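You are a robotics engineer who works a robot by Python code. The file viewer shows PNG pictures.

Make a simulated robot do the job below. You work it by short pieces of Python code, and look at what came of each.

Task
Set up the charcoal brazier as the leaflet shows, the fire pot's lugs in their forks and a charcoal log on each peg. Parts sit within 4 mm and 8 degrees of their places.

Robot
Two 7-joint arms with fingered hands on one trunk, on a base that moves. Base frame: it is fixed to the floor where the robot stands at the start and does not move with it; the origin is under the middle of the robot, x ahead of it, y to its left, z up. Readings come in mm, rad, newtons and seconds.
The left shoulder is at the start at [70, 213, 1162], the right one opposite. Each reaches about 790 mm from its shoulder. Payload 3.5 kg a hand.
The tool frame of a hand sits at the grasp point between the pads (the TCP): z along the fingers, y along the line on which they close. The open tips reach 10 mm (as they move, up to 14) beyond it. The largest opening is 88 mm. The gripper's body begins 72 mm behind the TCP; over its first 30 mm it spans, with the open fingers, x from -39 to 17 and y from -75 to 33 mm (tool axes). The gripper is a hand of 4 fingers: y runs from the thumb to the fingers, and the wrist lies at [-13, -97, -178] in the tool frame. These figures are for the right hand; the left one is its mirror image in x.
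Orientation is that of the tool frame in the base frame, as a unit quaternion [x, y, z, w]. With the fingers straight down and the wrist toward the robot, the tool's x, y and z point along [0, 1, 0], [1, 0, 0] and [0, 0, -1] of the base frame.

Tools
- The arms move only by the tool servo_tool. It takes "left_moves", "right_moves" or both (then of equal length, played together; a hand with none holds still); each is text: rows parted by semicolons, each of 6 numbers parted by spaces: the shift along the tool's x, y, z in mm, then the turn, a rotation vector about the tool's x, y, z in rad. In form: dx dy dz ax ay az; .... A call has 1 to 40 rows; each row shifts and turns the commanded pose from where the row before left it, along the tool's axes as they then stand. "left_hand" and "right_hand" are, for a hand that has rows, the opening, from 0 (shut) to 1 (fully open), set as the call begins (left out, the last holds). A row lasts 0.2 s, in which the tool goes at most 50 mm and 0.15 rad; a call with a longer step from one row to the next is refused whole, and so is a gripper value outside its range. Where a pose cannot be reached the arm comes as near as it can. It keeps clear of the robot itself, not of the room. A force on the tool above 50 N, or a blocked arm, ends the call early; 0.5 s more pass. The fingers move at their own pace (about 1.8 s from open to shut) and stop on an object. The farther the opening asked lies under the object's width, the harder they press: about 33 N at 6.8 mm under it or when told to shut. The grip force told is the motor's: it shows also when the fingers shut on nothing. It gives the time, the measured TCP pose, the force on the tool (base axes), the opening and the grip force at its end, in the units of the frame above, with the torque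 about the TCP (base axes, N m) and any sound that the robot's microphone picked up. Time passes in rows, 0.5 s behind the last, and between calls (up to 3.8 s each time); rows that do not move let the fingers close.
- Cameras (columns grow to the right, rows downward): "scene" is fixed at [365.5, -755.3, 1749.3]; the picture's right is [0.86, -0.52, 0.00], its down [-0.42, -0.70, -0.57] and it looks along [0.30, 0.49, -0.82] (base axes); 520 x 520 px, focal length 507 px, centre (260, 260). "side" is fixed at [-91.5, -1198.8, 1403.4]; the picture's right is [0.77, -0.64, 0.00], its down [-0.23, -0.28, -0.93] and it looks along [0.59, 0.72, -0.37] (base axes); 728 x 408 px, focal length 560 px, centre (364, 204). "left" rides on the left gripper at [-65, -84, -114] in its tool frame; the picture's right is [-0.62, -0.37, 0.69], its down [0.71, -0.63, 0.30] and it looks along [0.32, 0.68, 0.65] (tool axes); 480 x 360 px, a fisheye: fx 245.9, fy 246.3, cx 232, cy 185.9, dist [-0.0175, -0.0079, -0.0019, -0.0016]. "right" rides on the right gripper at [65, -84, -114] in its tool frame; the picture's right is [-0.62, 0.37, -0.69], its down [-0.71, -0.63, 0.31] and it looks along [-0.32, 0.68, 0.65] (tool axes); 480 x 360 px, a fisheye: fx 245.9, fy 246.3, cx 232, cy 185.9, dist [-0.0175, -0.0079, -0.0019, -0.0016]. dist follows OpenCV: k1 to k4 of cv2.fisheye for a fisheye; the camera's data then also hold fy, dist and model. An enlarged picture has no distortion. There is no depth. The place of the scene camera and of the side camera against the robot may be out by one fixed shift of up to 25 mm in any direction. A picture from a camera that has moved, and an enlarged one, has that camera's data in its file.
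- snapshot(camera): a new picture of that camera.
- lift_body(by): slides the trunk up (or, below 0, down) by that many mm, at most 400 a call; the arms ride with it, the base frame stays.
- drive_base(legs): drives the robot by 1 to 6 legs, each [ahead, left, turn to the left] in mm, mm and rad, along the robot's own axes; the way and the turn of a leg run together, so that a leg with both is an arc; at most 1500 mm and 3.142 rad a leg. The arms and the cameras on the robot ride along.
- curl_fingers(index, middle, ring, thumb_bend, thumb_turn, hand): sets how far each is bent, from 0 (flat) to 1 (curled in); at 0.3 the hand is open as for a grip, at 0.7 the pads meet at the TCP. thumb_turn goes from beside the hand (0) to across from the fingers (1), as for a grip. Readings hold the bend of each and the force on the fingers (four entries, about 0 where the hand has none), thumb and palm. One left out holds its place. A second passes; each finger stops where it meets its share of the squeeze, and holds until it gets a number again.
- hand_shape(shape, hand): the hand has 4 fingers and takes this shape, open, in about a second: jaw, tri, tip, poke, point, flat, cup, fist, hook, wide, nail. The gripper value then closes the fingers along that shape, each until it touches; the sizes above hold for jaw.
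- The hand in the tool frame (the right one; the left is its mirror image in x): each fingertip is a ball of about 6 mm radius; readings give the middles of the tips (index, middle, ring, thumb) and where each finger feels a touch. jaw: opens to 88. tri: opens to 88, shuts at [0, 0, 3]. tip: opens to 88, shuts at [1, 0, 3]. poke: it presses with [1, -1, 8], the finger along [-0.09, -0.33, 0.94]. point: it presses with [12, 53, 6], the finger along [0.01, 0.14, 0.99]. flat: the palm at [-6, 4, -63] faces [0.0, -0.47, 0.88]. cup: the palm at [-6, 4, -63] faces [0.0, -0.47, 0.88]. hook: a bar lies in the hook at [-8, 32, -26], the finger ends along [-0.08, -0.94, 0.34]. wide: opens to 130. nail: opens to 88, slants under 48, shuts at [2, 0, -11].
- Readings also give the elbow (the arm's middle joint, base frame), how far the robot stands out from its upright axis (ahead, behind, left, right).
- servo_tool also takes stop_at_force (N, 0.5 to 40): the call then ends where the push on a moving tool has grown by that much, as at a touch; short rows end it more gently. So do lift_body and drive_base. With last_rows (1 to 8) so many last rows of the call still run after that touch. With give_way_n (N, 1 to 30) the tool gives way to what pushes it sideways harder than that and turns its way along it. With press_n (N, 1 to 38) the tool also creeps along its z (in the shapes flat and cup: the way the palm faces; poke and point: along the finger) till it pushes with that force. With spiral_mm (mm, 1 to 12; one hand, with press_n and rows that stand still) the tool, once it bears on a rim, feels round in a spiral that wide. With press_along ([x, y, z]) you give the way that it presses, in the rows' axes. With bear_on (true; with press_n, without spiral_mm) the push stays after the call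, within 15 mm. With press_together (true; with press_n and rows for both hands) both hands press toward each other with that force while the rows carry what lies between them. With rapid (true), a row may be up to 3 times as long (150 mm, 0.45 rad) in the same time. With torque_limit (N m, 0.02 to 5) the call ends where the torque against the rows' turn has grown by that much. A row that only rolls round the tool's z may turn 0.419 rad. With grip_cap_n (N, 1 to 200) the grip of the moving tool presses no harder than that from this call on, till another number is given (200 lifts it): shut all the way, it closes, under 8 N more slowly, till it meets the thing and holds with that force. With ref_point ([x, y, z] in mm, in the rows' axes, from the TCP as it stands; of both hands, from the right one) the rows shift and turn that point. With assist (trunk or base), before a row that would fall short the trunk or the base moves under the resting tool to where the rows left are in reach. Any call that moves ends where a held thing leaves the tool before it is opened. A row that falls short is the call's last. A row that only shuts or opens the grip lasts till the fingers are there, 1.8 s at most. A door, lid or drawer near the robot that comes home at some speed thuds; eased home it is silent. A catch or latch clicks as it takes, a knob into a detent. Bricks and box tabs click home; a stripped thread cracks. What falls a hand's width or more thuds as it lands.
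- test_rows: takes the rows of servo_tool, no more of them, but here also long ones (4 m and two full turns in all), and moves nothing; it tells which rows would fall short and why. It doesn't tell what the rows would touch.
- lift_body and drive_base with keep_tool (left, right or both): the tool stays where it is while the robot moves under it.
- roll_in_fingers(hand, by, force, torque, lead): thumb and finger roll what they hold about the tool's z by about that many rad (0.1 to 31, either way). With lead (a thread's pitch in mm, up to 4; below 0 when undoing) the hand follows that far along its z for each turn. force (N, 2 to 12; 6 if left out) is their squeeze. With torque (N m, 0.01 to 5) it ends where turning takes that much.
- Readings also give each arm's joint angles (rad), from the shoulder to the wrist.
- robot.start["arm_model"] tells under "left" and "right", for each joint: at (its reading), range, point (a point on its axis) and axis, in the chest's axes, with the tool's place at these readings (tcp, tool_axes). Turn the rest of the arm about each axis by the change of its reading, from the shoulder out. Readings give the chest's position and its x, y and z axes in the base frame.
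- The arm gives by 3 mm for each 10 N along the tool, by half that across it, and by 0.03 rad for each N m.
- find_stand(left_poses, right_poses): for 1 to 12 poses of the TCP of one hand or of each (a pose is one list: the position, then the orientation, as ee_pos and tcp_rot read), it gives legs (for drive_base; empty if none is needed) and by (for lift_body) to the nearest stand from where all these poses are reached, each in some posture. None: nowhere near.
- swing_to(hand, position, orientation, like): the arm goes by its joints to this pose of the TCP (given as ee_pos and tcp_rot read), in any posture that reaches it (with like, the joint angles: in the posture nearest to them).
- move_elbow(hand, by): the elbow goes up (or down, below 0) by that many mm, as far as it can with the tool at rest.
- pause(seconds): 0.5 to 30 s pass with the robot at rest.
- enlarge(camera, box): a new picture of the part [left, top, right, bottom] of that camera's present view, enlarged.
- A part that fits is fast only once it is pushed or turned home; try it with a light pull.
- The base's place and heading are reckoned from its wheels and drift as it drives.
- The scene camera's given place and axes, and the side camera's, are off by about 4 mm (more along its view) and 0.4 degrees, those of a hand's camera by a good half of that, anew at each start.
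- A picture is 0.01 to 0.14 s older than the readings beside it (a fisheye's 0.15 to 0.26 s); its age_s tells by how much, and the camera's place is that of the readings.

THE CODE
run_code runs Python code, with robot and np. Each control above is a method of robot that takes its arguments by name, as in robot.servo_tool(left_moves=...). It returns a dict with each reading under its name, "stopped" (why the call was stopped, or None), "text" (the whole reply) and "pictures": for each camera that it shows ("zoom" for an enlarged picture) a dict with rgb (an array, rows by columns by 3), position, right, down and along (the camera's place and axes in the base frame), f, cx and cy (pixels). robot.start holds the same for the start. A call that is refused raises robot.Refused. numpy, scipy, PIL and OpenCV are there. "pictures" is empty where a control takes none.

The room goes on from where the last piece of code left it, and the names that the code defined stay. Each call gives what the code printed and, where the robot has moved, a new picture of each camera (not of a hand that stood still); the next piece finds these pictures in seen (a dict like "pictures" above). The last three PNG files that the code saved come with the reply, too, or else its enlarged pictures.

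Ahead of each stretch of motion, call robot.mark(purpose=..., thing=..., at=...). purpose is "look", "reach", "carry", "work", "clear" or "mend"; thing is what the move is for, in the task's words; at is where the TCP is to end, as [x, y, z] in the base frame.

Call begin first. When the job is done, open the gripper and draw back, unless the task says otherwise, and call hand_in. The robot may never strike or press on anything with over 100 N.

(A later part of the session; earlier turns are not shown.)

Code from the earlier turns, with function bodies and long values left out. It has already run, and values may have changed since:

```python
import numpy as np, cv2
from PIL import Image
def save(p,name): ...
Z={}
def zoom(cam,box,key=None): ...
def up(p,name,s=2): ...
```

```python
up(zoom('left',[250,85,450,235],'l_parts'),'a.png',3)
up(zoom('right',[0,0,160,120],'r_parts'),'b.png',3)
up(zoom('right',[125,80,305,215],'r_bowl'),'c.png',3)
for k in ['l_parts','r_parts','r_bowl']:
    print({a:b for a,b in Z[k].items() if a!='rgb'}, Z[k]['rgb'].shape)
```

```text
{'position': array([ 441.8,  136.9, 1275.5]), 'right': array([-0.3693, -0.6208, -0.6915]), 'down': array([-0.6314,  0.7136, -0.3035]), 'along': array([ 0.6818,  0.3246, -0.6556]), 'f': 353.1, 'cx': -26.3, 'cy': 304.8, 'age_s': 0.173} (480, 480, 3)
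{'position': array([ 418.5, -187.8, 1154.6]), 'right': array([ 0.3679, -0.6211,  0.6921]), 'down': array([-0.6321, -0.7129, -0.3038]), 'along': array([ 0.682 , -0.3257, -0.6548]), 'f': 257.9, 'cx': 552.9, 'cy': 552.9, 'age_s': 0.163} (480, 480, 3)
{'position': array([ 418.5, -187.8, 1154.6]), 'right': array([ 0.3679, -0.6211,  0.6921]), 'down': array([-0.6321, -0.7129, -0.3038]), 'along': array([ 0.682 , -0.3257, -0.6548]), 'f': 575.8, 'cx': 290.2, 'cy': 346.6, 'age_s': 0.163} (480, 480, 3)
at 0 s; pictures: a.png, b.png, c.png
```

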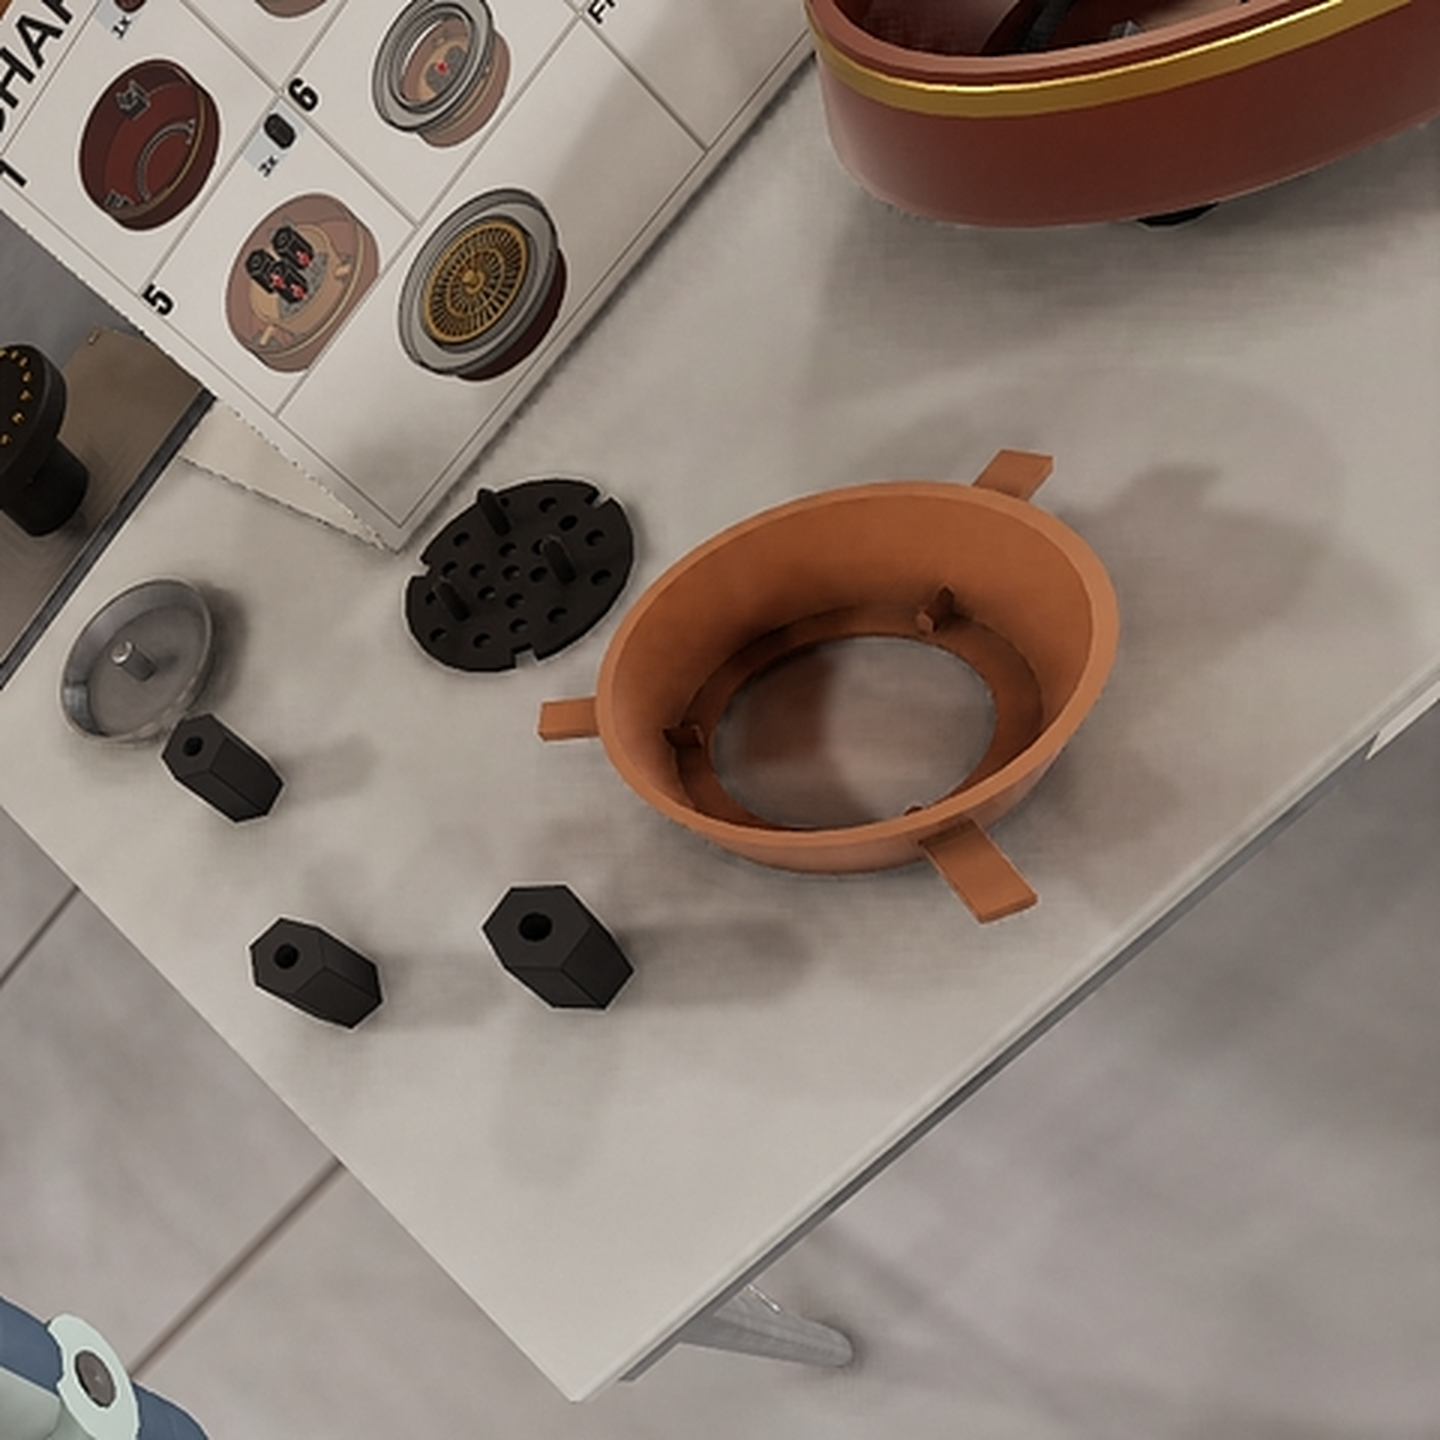

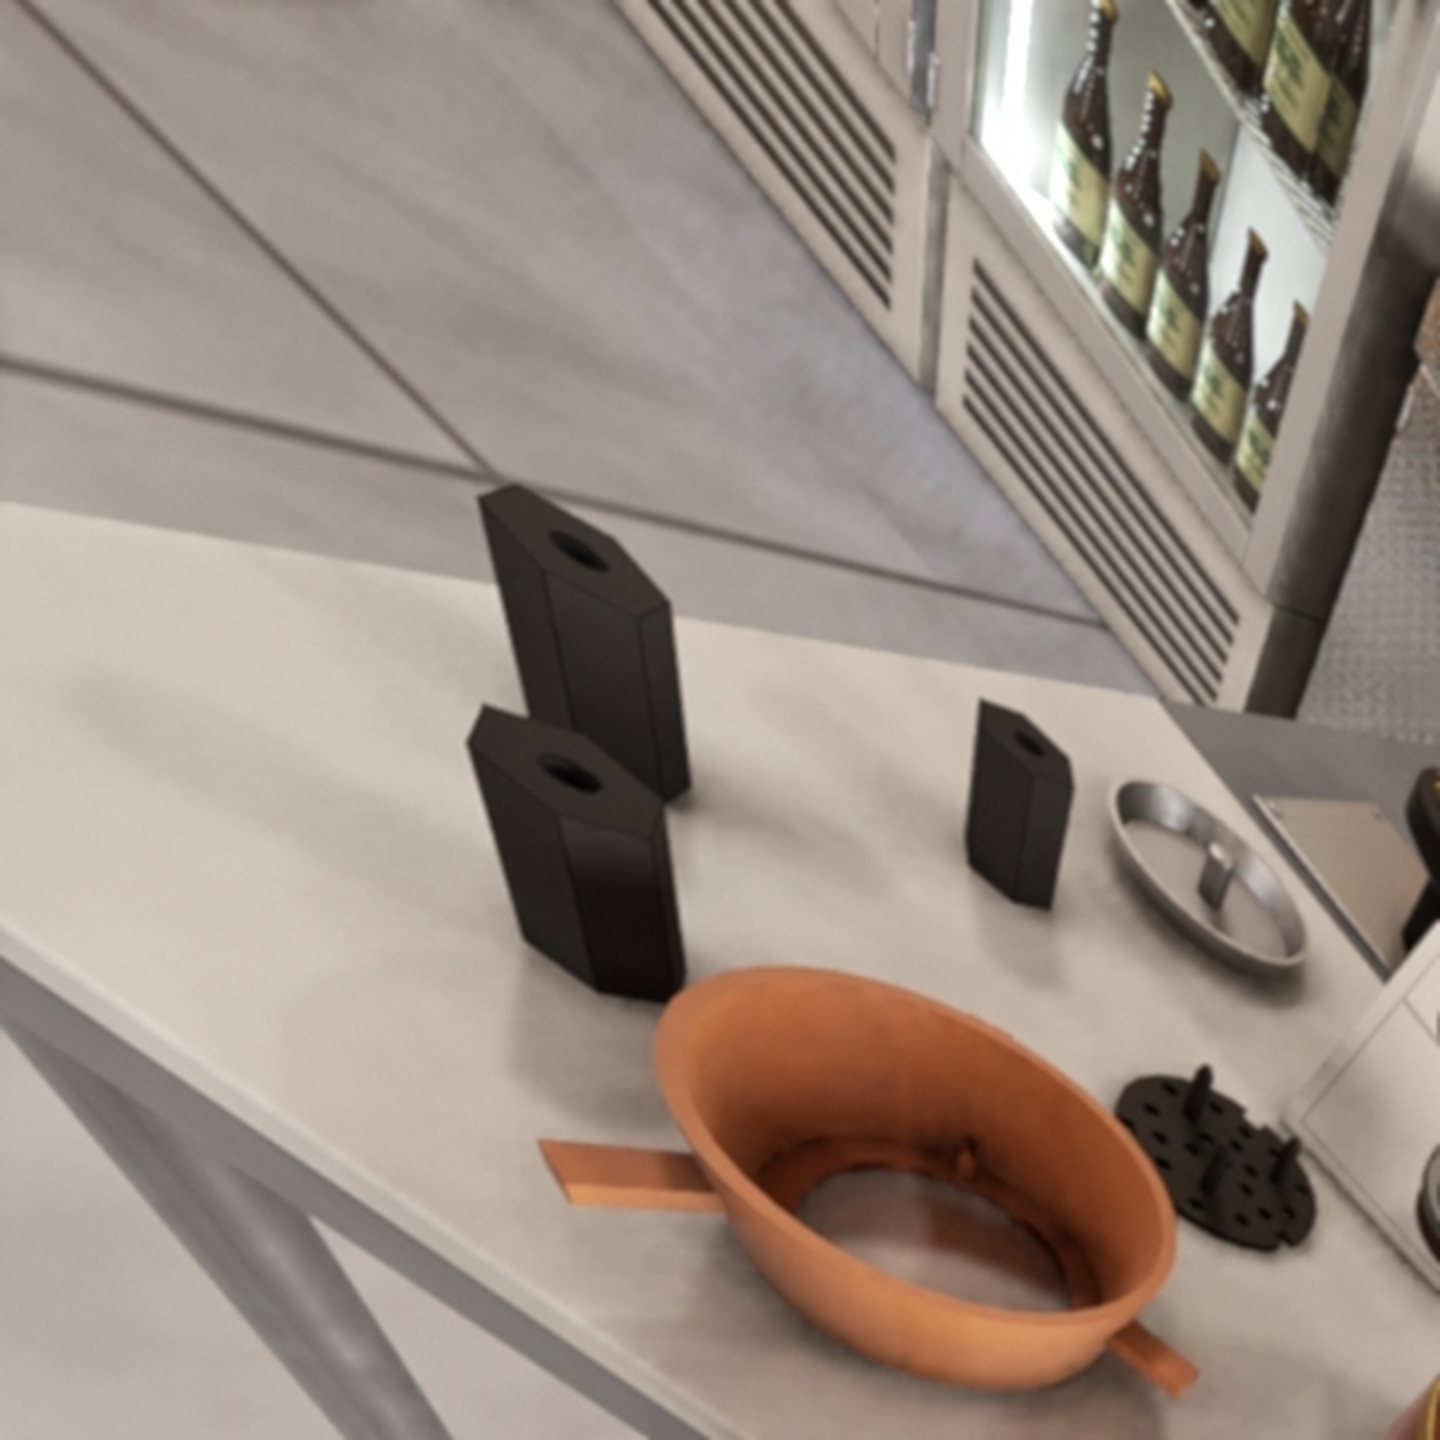

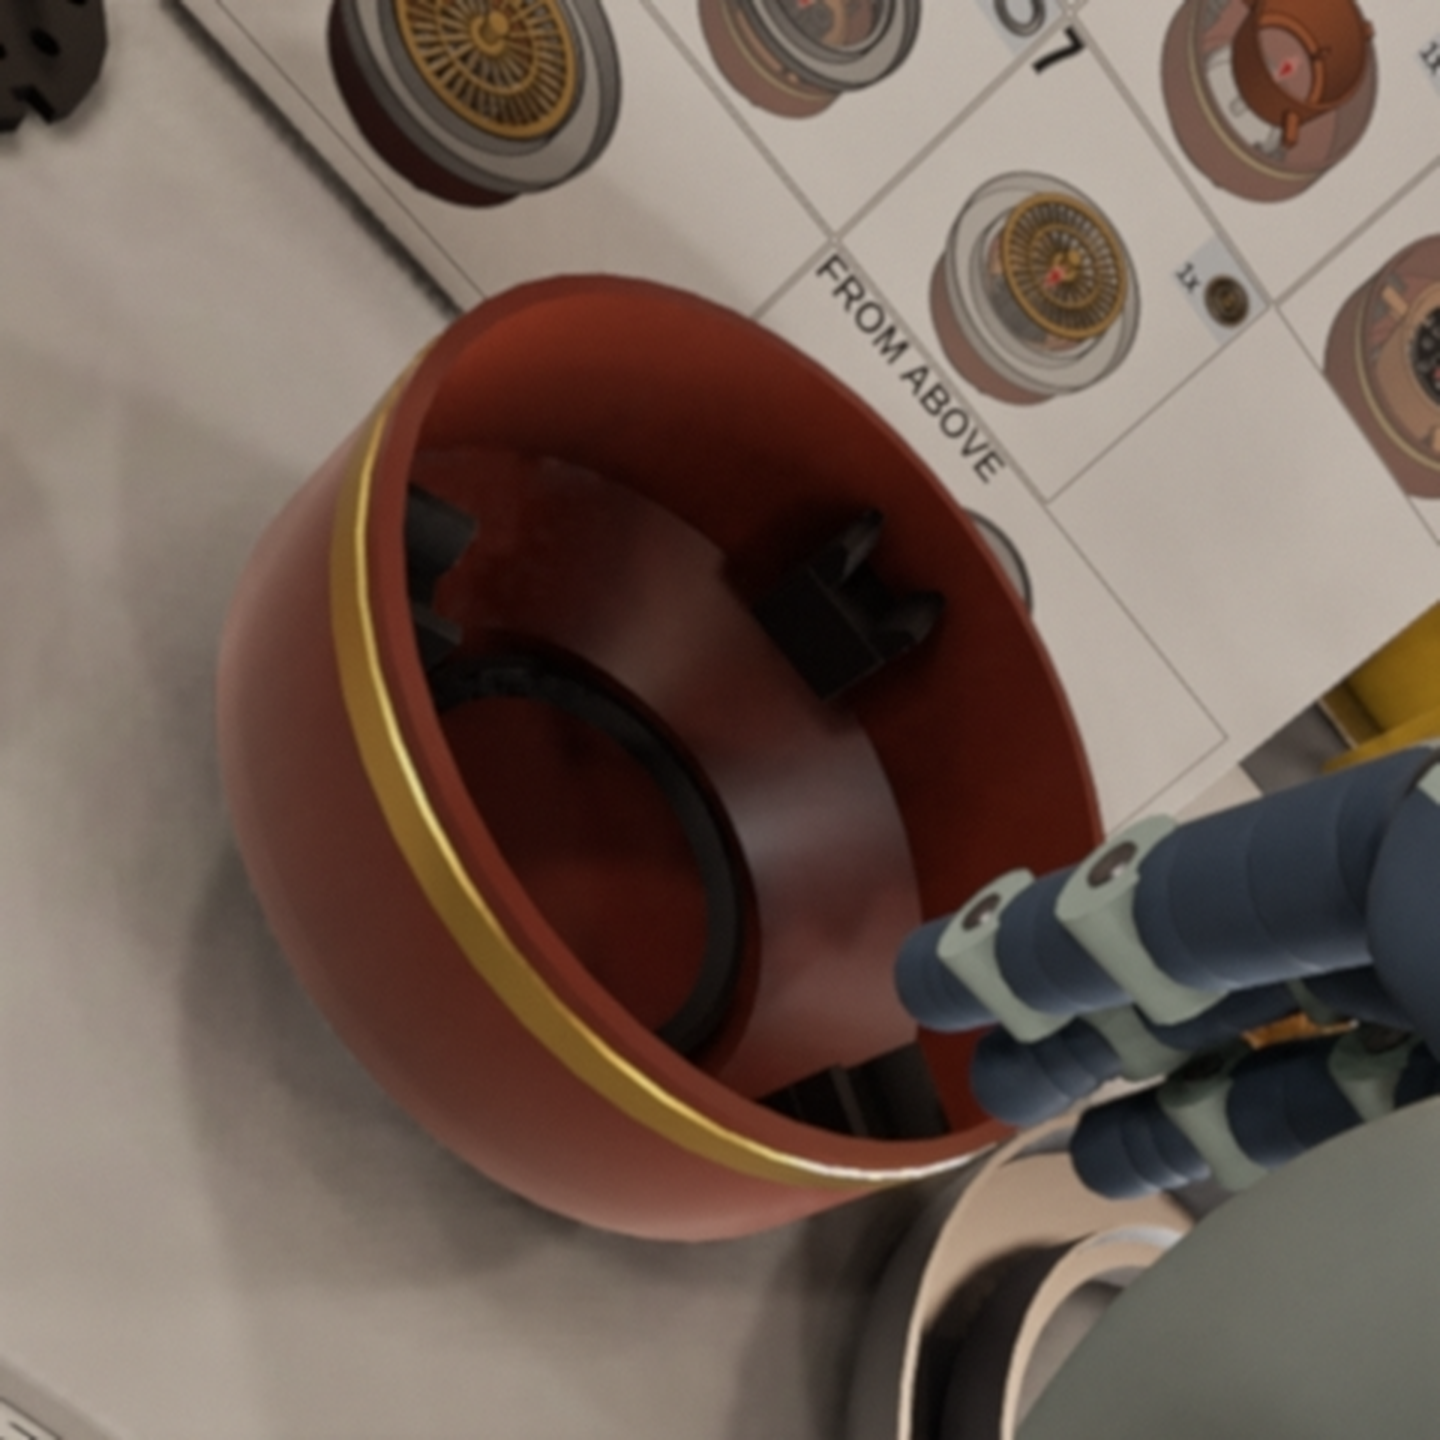

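```python
from scipy.spatial.transform import Rotation as Rot
from scipy.optimize import least_squares
from PIL import ImageDraw
def camR(p): return np.array([p['right'],p['down'],p['along']])
def ray(p,u,v):
    d=np.array([(u-p['cx'])/p['f'],(v-p['cy'])/p.get('fy',p['f']),1.0]); d=camR(p).T@d; return d/np.linalg.norm(d)
def tri(obs):
    A=np.zeros((3,3)); b=np.zeros(3)
    for o,d in obs:
        M=np.eye(3)-np.outer(d,d); A+=M; b+=M@o
    X=np.linalg.solve(A,b)
    return X,[float(np.linalg.norm(np.cross(X-o,d))) for o,d in obs]
def ob(k,u,v,s): 
    p=Z[k]; return (np.array(p['position']),ray(p,u/s,v/s))
F={'logA':[('parts',79,207,1),('d_parts',260,325,2),('l_parts',535,927,3),('r_parts',569,772,3)],
'logB':[('parts',110,117,1),('d_parts',327,194,2),('l_parts',286,957,3),('r_parts',579,550,3)],
'logC':[('parts',269,87,1),('d_parts',802,132,2),('l_parts',192,746,3),('r_parts',1029,743,3)],
'knob':[('parts',404,70,1),('d_parts',1186,158,2),('l_parts',121,653,3),('r_parts',1218,850,3)],
}
for k,v in F.items():
    o=[ob(*x) for x in v]
    print(k,'fixed',tri(o[:2]),'hands',tri(o[2:]))
up(zoom('scene',[210,160,280,230],'s_grate'),'a.png',2)
up(zoom('scene',[150,165,236,251],'s_pot'),'b.png',2)
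up(zoom('scene',[210,105,296,191],'s_tray'),'c.png',2)
```

```text
logA fixed (array([626.83150207, 117.87684397, 872.56790626]), [2.0411698419198396, 2.041169841920051]) hands (array([622.54193141, 126.38245025, 859.84935057]), [0.23742243955765138, 0.23742243955780387])
logB fixed (array([689.37351057, 193.80804368, 872.56548421]), [2.6638377623579403, 2.6638377623578444]) hands (array([685.2118811 , 200.82137072, 859.68584799]), [0.4776447959118165, 0.477644795911621])
logC fixed (array([812.28234123, 161.24684072, 871.49417679]), [2.7763652866761284, 2.7763652866761404]) hands (array([807.56712225, 164.66964933, 858.8457771 ]), [0.2852462180565294, 0.28524621805649425])
knob fixed (array([933.41155148, 154.85597305, 840.13063756]), [2.5832853973553522, 2.5832853973553074]) hands (array([923.64848023, 156.67518337, 828.84799886]), [0.30281833119667806, 0.30281833119668067])
at 0 s; pictures: a.png, b.png, c.png
```

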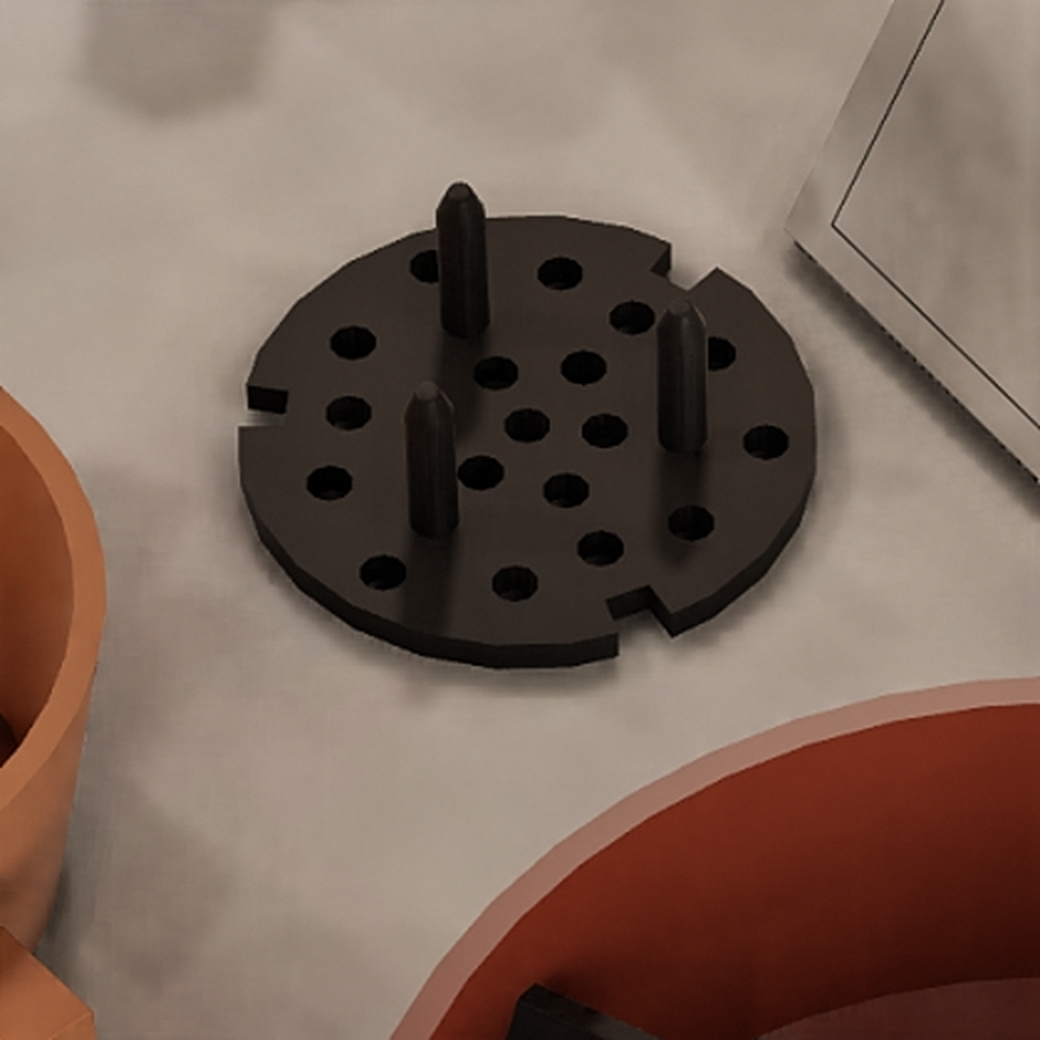

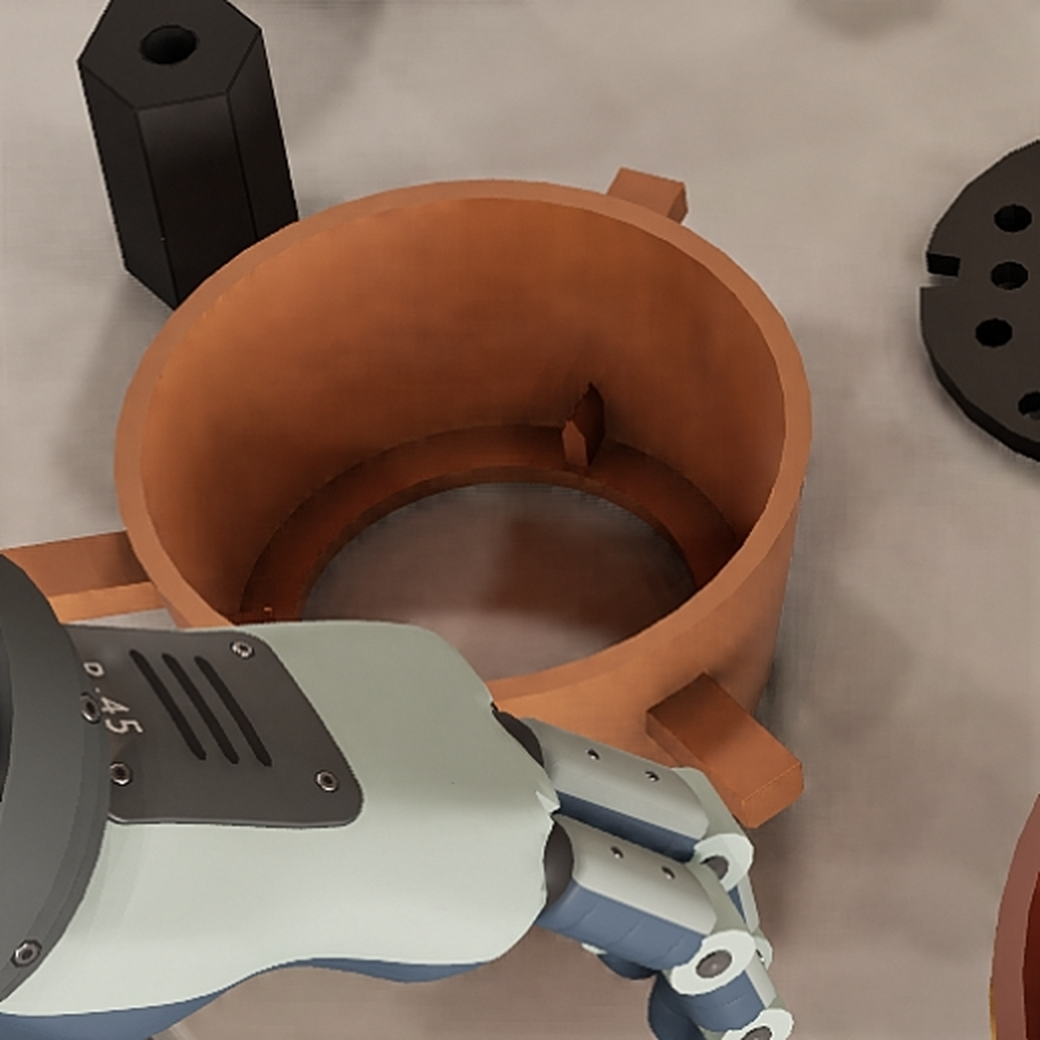

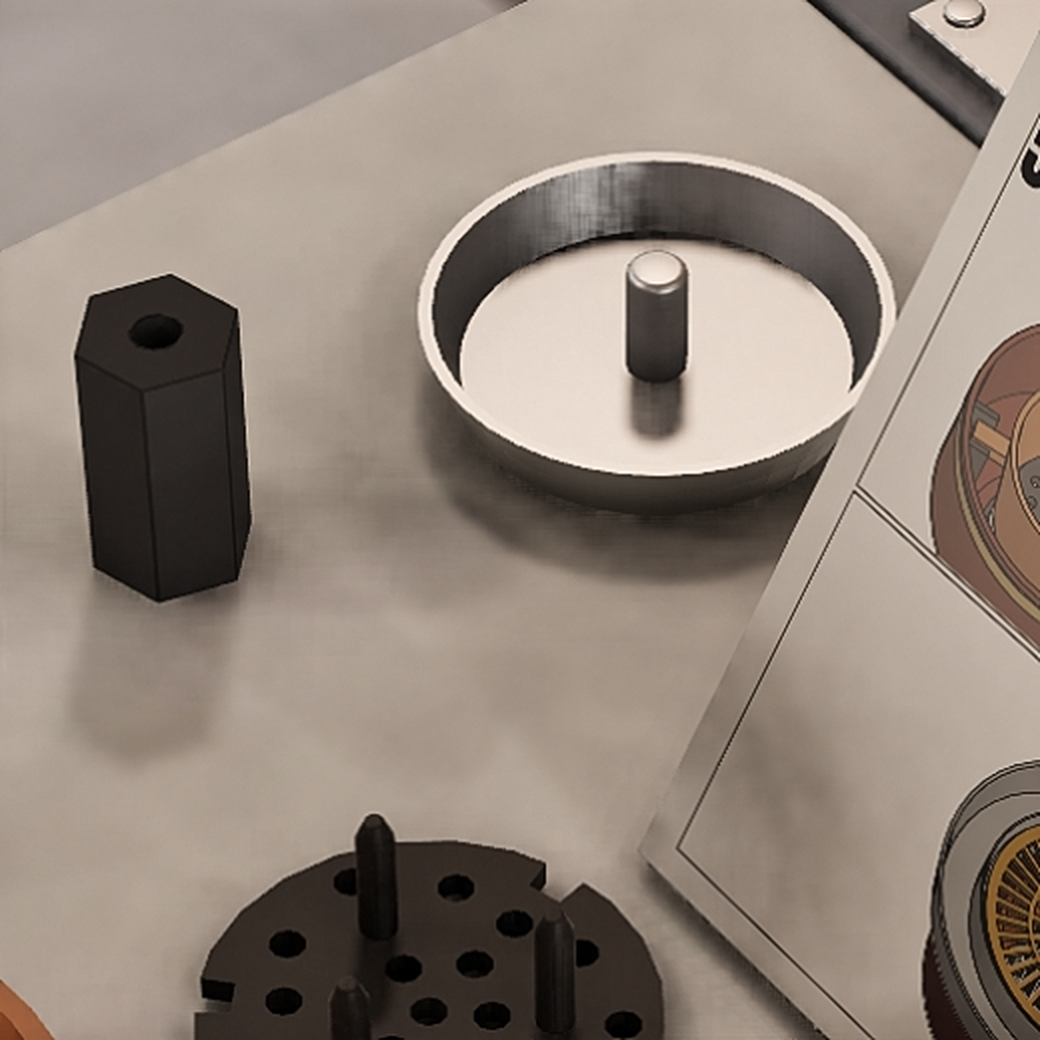

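```python
def proj(p,X):
    X=np.atleast_2d(X); c=(X-np.array(p['position']))@camR(p).T
    return np.c_[p['cx']+p['f']*c[:,0]/c[:,2], p['cy']+p.get('fy',p['f'])*c[:,1]/c[:,2]]
def tips(st,h):
    R=Rot.from_quat(st[h+'_tcp_rot']); return R.apply(np.array(st[h+'_fingertips']))+np.array(st[h+'_ee_pos'])
print([k for k in robot.start.keys()])
def draw(p,pts,name=None,s=2,col=(0,255,0),rad=3):
    im=Image.fromarray(p['rgb']); im=im.resize((int(im.width*s),int(im.height*s)),Image.LANCZOS)
    d=ImageDraw.Draw(im)
    for u,v in proj(p,pts)*s:
        d.ellipse([u-rad,v-rad,u+rad,v+rad],outline=col)
    if name: im.save(name)
    return im
st=robot.start
T=np.r_[tips(st,'left'),tips(st,'right')]
print(T)
draw(zoom('scene',[30,0,120,90],'s_lh'),T,'a.png')
draw(zoom('scene',[136,205,226,295],'s_rh'),T,'b.png')
draw(zoom('side',[222,95,352,185],'d_h'),T,'c.png')
```

```text
['stopped', 'text', 'clock', 'left_ee_pos', 'left_tcp_rot', 'left_ft_force', 'left_moment', 'left_grip_width', 'left_finger_force', 'left_shape', 'left_bend', 'left_finger forces', 'left_fingertips', 'left_joint angles', 'left_elbow', 'right_ee_pos', 'right_tcp_rot', 'right_ft_force', 'right_moment', 'right_grip_width', 'right_finger_force', 'right_shape', 'right_bend', 'right_finger forces', 'right_fingertips', 'right_joint angles', 'right_elbow', 'trunk travel left (down, up)', 'robot x, y, heading', 'stands out', 'chest position', 'chest axes', 'pictures', 'arm_model']
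[[ 574.          195.4        1159.5       ]
 [ 575.8         209.6        1158.1       ]
 [ 575.5         223.2        1161.4       ]
 [ 475.7         200.4        1160.7       ]
 [ 551.39357887 -247.6        1038.76026368]
 [ 552.89017825 -261.8        1037.55602521]
 [ 551.79923497 -275.8        1040.75912414]
 [ 452.89793338 -252.6        1040.43889967]]
at 0 s; pictures: a.png, b.png, c.png
```

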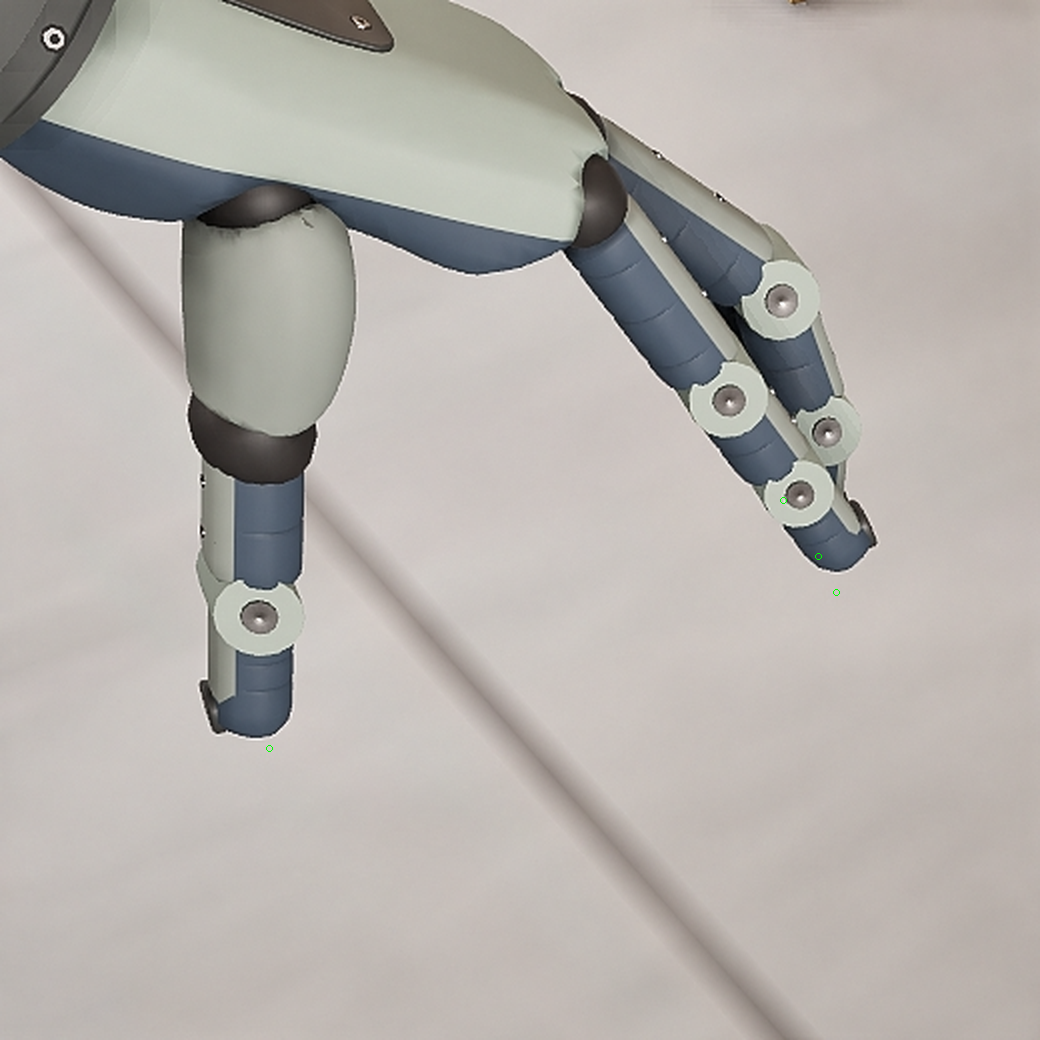

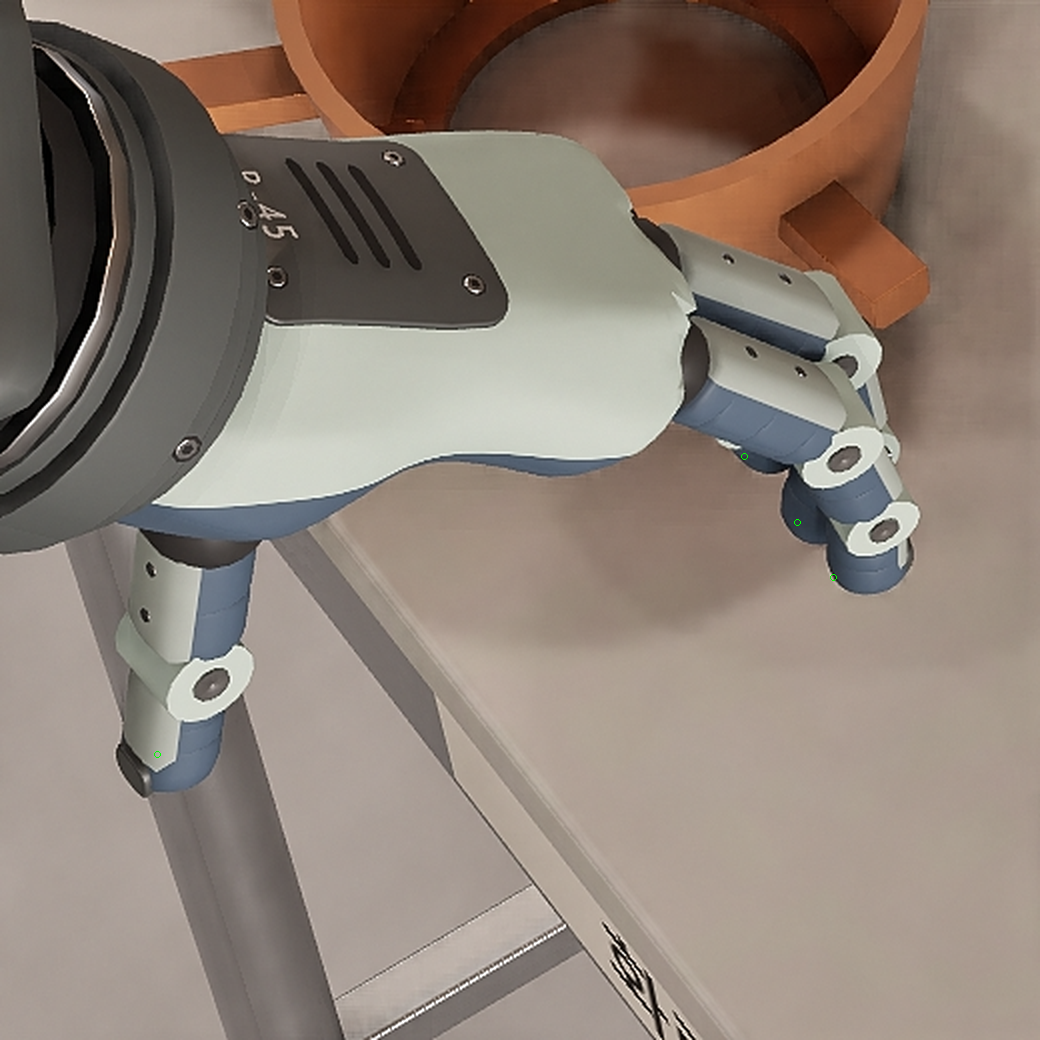

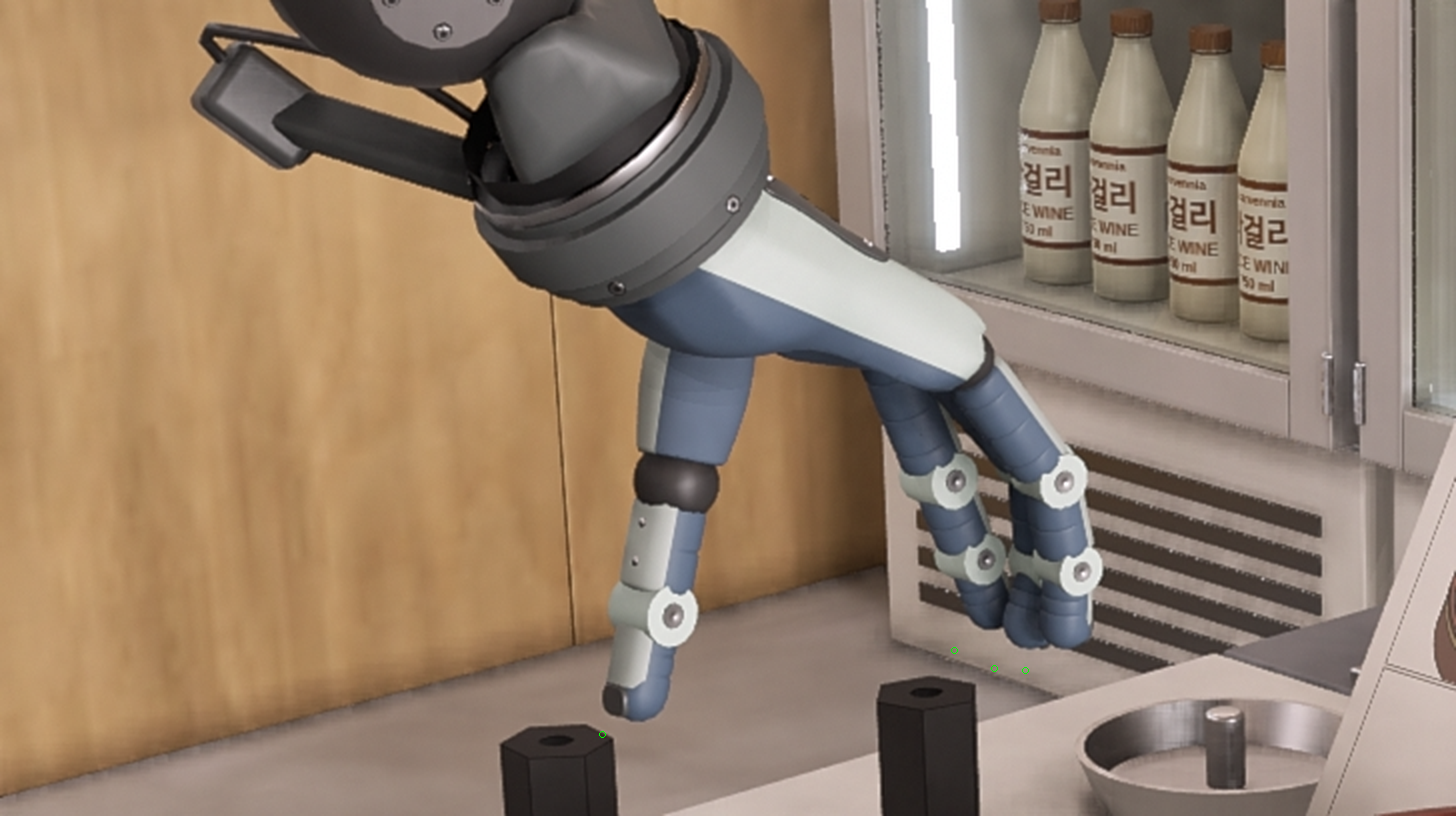

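```python
CAM={}
for k in Z: CAM[k]={'s':'scene','d':'side','l':'left','r':'right'}.get(k.split('_')[0]) 
CAM.update({'leaf':'scene','parts':'scene','leaf_side':'side'})
def zoom(cam,box,key=None):
    r=robot.enlarge(camera=cam,box=box); p=r['pictures']['zoom']; p['cam']=cam
    if key: Z[key]=p; CAM[key]=cam
    return p
for k in Z: Z[k]['cam']=CAM[k]
zoom('scene',[292,82,378,168],'s_l1'); zoom('scene',[360,135,446,221],'s_l2'); zoom('scene',[280,130,386,236],'s_l3')
F={'logA':[('s_pot',168,44,2),('d_parts',260,325,2),('l_parts',535,927,3),('r_parts',569,772,3)],
'logB':[('parts',110,117,1),('d_parts',327,194,2),('l_parts',286,957,3),('r_parts',579,550,3)],
'logC':[('s_tray',156,331,2),('d_parts',802,132,2),('l_parts',192,746,3),('r_parts',1029,743,3)],
'knob':[('s_tray',657,266,2),('d_parts',1186,158,2),('l_parts',121,653,3),('r_parts',1218,850,3)],
'lfBL':[('s_grate',833,224,2),('l_parts',397,528,3),('r_parts',1302,1118,3)],
'lfBR':[('leaf',334,491,1),('d_ring',517,161,2),('r_bowl',1226,737,3)],
'lf67':[('s_l3',547,641,2),('r_bowl',834,241,3),('d_bowl',1056,51,2),('l_parts',581,14,3)],
'lf56':[('s_l3',269,382,2),('l_parts',417,223,3)],
'lf5L':[('s_tray',857,488,2),('l_parts',278,413,3),('d_parts',1391,99,2)],
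'lf7R':[('s_l3',852,913,2),('r_bowl',1048,501,3),('d_bowl',1366,142,2)],
'lf34':[('s_l2',352,668,2),('r_bowl',1275,305,3)],
'peg1':[('s_grate',459,189,2),('d_parts',1025,364,2),('l_parts',441,583,3),('r_parts',1205,1070,3)],
'peg2':[('s_grate',427,388,2),('d_parts',1023,428,2),('l_parts',548,541,3)],
'peg3':[('s_grate',680,306,2),('l_parts',483,492,3),('r_parts',1295,1140,3)],
'gc':[('s_grate',527,425,2),('l_parts',513,573,3)],
'lug1a':[('s_pot',622,168,2),('l_parts',540,702,3)],
'lug1b':[('s_pot',684,182,2)],
'lug2a':[('s_pot',801,764,2),('d_parts',857,633,2),('l_parts',1002,449,3),('r_parts',1197,1373,3)],
'lug2b':[('s_pot',742,805,2),('d_parts',817,653,2),('l_parts',1053,456,3)],
'lug3a':[('d_parts',150,587,2),('l_parts',981,921,3),('r_parts',539,1139,3)],
'lug3b':[('d_parts',160,609,2),('l_parts',1036,898,3),('r_parts',566,1184,3)],
'gknob':[('s_grill',553,432,2),('d_ring',1066,199,2)],
}
F['lug1a']=[('s_pot',622,168,2),('l_parts',538,738,3)]
F['lug1b']=[('s_pot',684,182,2),('l_parts',540,702,3)]
KN=[(T[3],'s_lh',254,700,2),(T[0],'s_lh',833,535,2),(T[7],'s_rh',176,750,2),(T[6],'s_rh',869,555,2),(T[5],'s_rh',821,505,2),
    (T[7],'d_h',641,693,2),(T[6],'d_h',1065,621,2),(T[5],'d_h',1030,621,2),(T[4],'d_h',984,604,2)]
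cams=['scene','side','left','right']
CAL={c:np.zeros(6) for c in cams}; CAL['shift']=np.zeros(3)
def corr(p,cal=None):
    cal=cal or CAL; c=p['cam']; R=camR(p)
    U,_,Vt=np.linalg.svd(R); R=U@Vt
    pos=np.array(p['position'])+R.T@cal[c][3:]
    if c in('scene','side'): pos=pos+cal['shift']
    q=dict(p); Rn=Rot.from_rotvec(cal[c][:3]).as_matrix()@R
    q.update(position=pos,right=Rn[0],down=Rn[1],along=Rn[2]); return q
def BA(F,KN,verbose=True):
    names=[k for k in F if len(F[k])>=2]
    X0=[tri([ob(*x) for x in F[k]])[0] for k in names]
    def unpack(x):
        cal={c:x[6*i:6*i+6] for i,c in enumerate(cams)}; cal['shift']=x[24:27]; return cal,x[27:].reshape(-1,3)
    def res(x,det=False):
        cal,X=unpack(x); r=[]; cc={}; D=[]
        def C(k):
            if k not in cc: cc[k]=corr(Z[k],cal)
            return cc[k]
        for n,P in zip(names,X):
            for k,u,v,s in F[n]:
                p=C(k); e=proj(p,P)[0]-np.array([u,v])/s
                dist=np.linalg.norm(P-p['position']); mm=dist/p['f']
                e=e*mm; sg=np.hypot(0.25,1.3/s*mm); r+=list(e/sg); D.append((n,k,e.round(1)))
        for P,k,u,v,s in KN:
            p=C(k); e=(proj(p,P)[0]-np.array([u,v])/s)*np.linalg.norm(P-p['position'])/p['f']; r+=list(e/1.2); D.append(('known',k,e.round(1)))
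        for c in cams:
            f=1 if c in('scene','side') else 0.6
            r+=list(cal[c][:3]/(0.005*f))+list(cal[c][3:]/(np.array([3,3,6])*f))
        r+=list(cal['shift']/15)
        return D if det else np.array(r)
    x0=np.r_[np.zeros(27),np.ravel(X0)]
    s=least_squares(res,x0,loss='soft_l1',x_scale=np.r_[np.tile([.001]*3+[1]*3,4),np.ones(len(x0)-24)])
    cal,X=unpack(s.x)
    if verbose:
        for n,k,e in res(s.x,True):
            if np.abs(e).max()>0.9: print('res',n,k,e)
        for c in cal: print(c,cal[c].round(4))
        cov=np.linalg.inv(s.jac.T@s.jac); sd=np.sqrt(np.diag(cov))[27:].reshape(-1,3)
        for n,P,d in zip(names,X,sd): print(n,P.round(1),d.round(1))
    return cal,dict(zip(names,X))
cal,PT=BA(F,KN); CAL.update(cal)
```

```text
res knob r_parts [3.9 0.7]
res lfBL l_parts [1.3 0.1]
res lfBL r_parts [-1.2  0.8]
res lfBR leaf [-29.6  -1.2]
res lfBR d_ring [  1.  -91.3]
res peg1 r_parts [ 1.1 -2.6]
res peg3 r_parts [ 0.8 -1.4]
res lug1b l_parts [1.  0.5]
res lug2a r_parts [ 0.8 -1.2]
res lug3a l_parts [-0.3 -1.6]
res known s_rh [-1.1  0.9]
res known d_h [-0.1 -1.1]
res known d_h [1.8 0.4]
scene [ 6.6000e-03  7.0000e-04 -3.4000e-03  9.7470e-01 -2.8124e+00  1.0429e+00]
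side [ 6.0000e-04  9.0000e-04 -2.3000e-03 -9.3690e-01  2.3599e+00 -6.5861e+00]
left [-1.0000e-04 -4.0000e-04  1.5000e-03  5.9590e-01 -1.2027e+00  3.2880e-01]
right [-1.7000e-03  5.0000e-04 -1.2000e-03 -9.2490e-01  2.3190e-01  1.6296e+00]
shift [ -0.987   10.0891 -10.9266]
logA [622.5 125.2 860.2] [1.2 1.6 1.7]
logB [684.9 199.3 860.4] [1.4 1.9 1.9]
logC [805.6 162.8 860.5] [1.8 1.8 2. ]
knob [925.2 155.8 829.4] [2.3 2.  2.3]
lfBL [846.2  18.6 811.6] [1.8 1.6 2.1]
lfBR [ 892.  -366.2  902.1] [2.6 1.7 2.3]
lf67 [ 906.9 -178.3  887. ] [1.8 1.4 1.7]
lf56 [898.6 -78.3 888.5] [1.8 1.4 1.8]
lf5L [888.3  20.4 888. ] [1.8 1.6 1.8]
lf7R [ 916.5 -277.8  888.1] [1.8 1.4 1.6]
lf34 [ 960.  -274.8  963.7] [1.9 1.4 1.6]
peg1 [784.1  36.5 836.6] [1.6 1.5 1.8]
peg2 [7.574e+02 7.000e-01 8.369e+02] [1.4 1.4 1.7]
peg3 [801.8  -5.2 836.8] [1.6 1.4 1.9]
gc [780.8  10.  806.3] [1.6 1.5 2. ]
lug1a [691.6  67.7 837.9] [1.4 1.5 1.9]
lug1b [700.1  56.3 839.9] [1.4 1.6 1.9]
lug2a [649.2 -85.6 839.6] [1.1 1.3 1.5]
lug2b [636.1 -88.3 839.3] [1.1 1.3 1.5]
lug3a [543.3  40.1 839.3] [1.  1.4 1.6]
lug3b [538.9  27.5 839.1] [1.  1.3 1.5]
gknob [ 971.7 -532.8  825.2] [2.2 2.  2.1]
at 0 s; pictures: 023_zoom.png, 024_zoom.png, 025_zoom.png
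```

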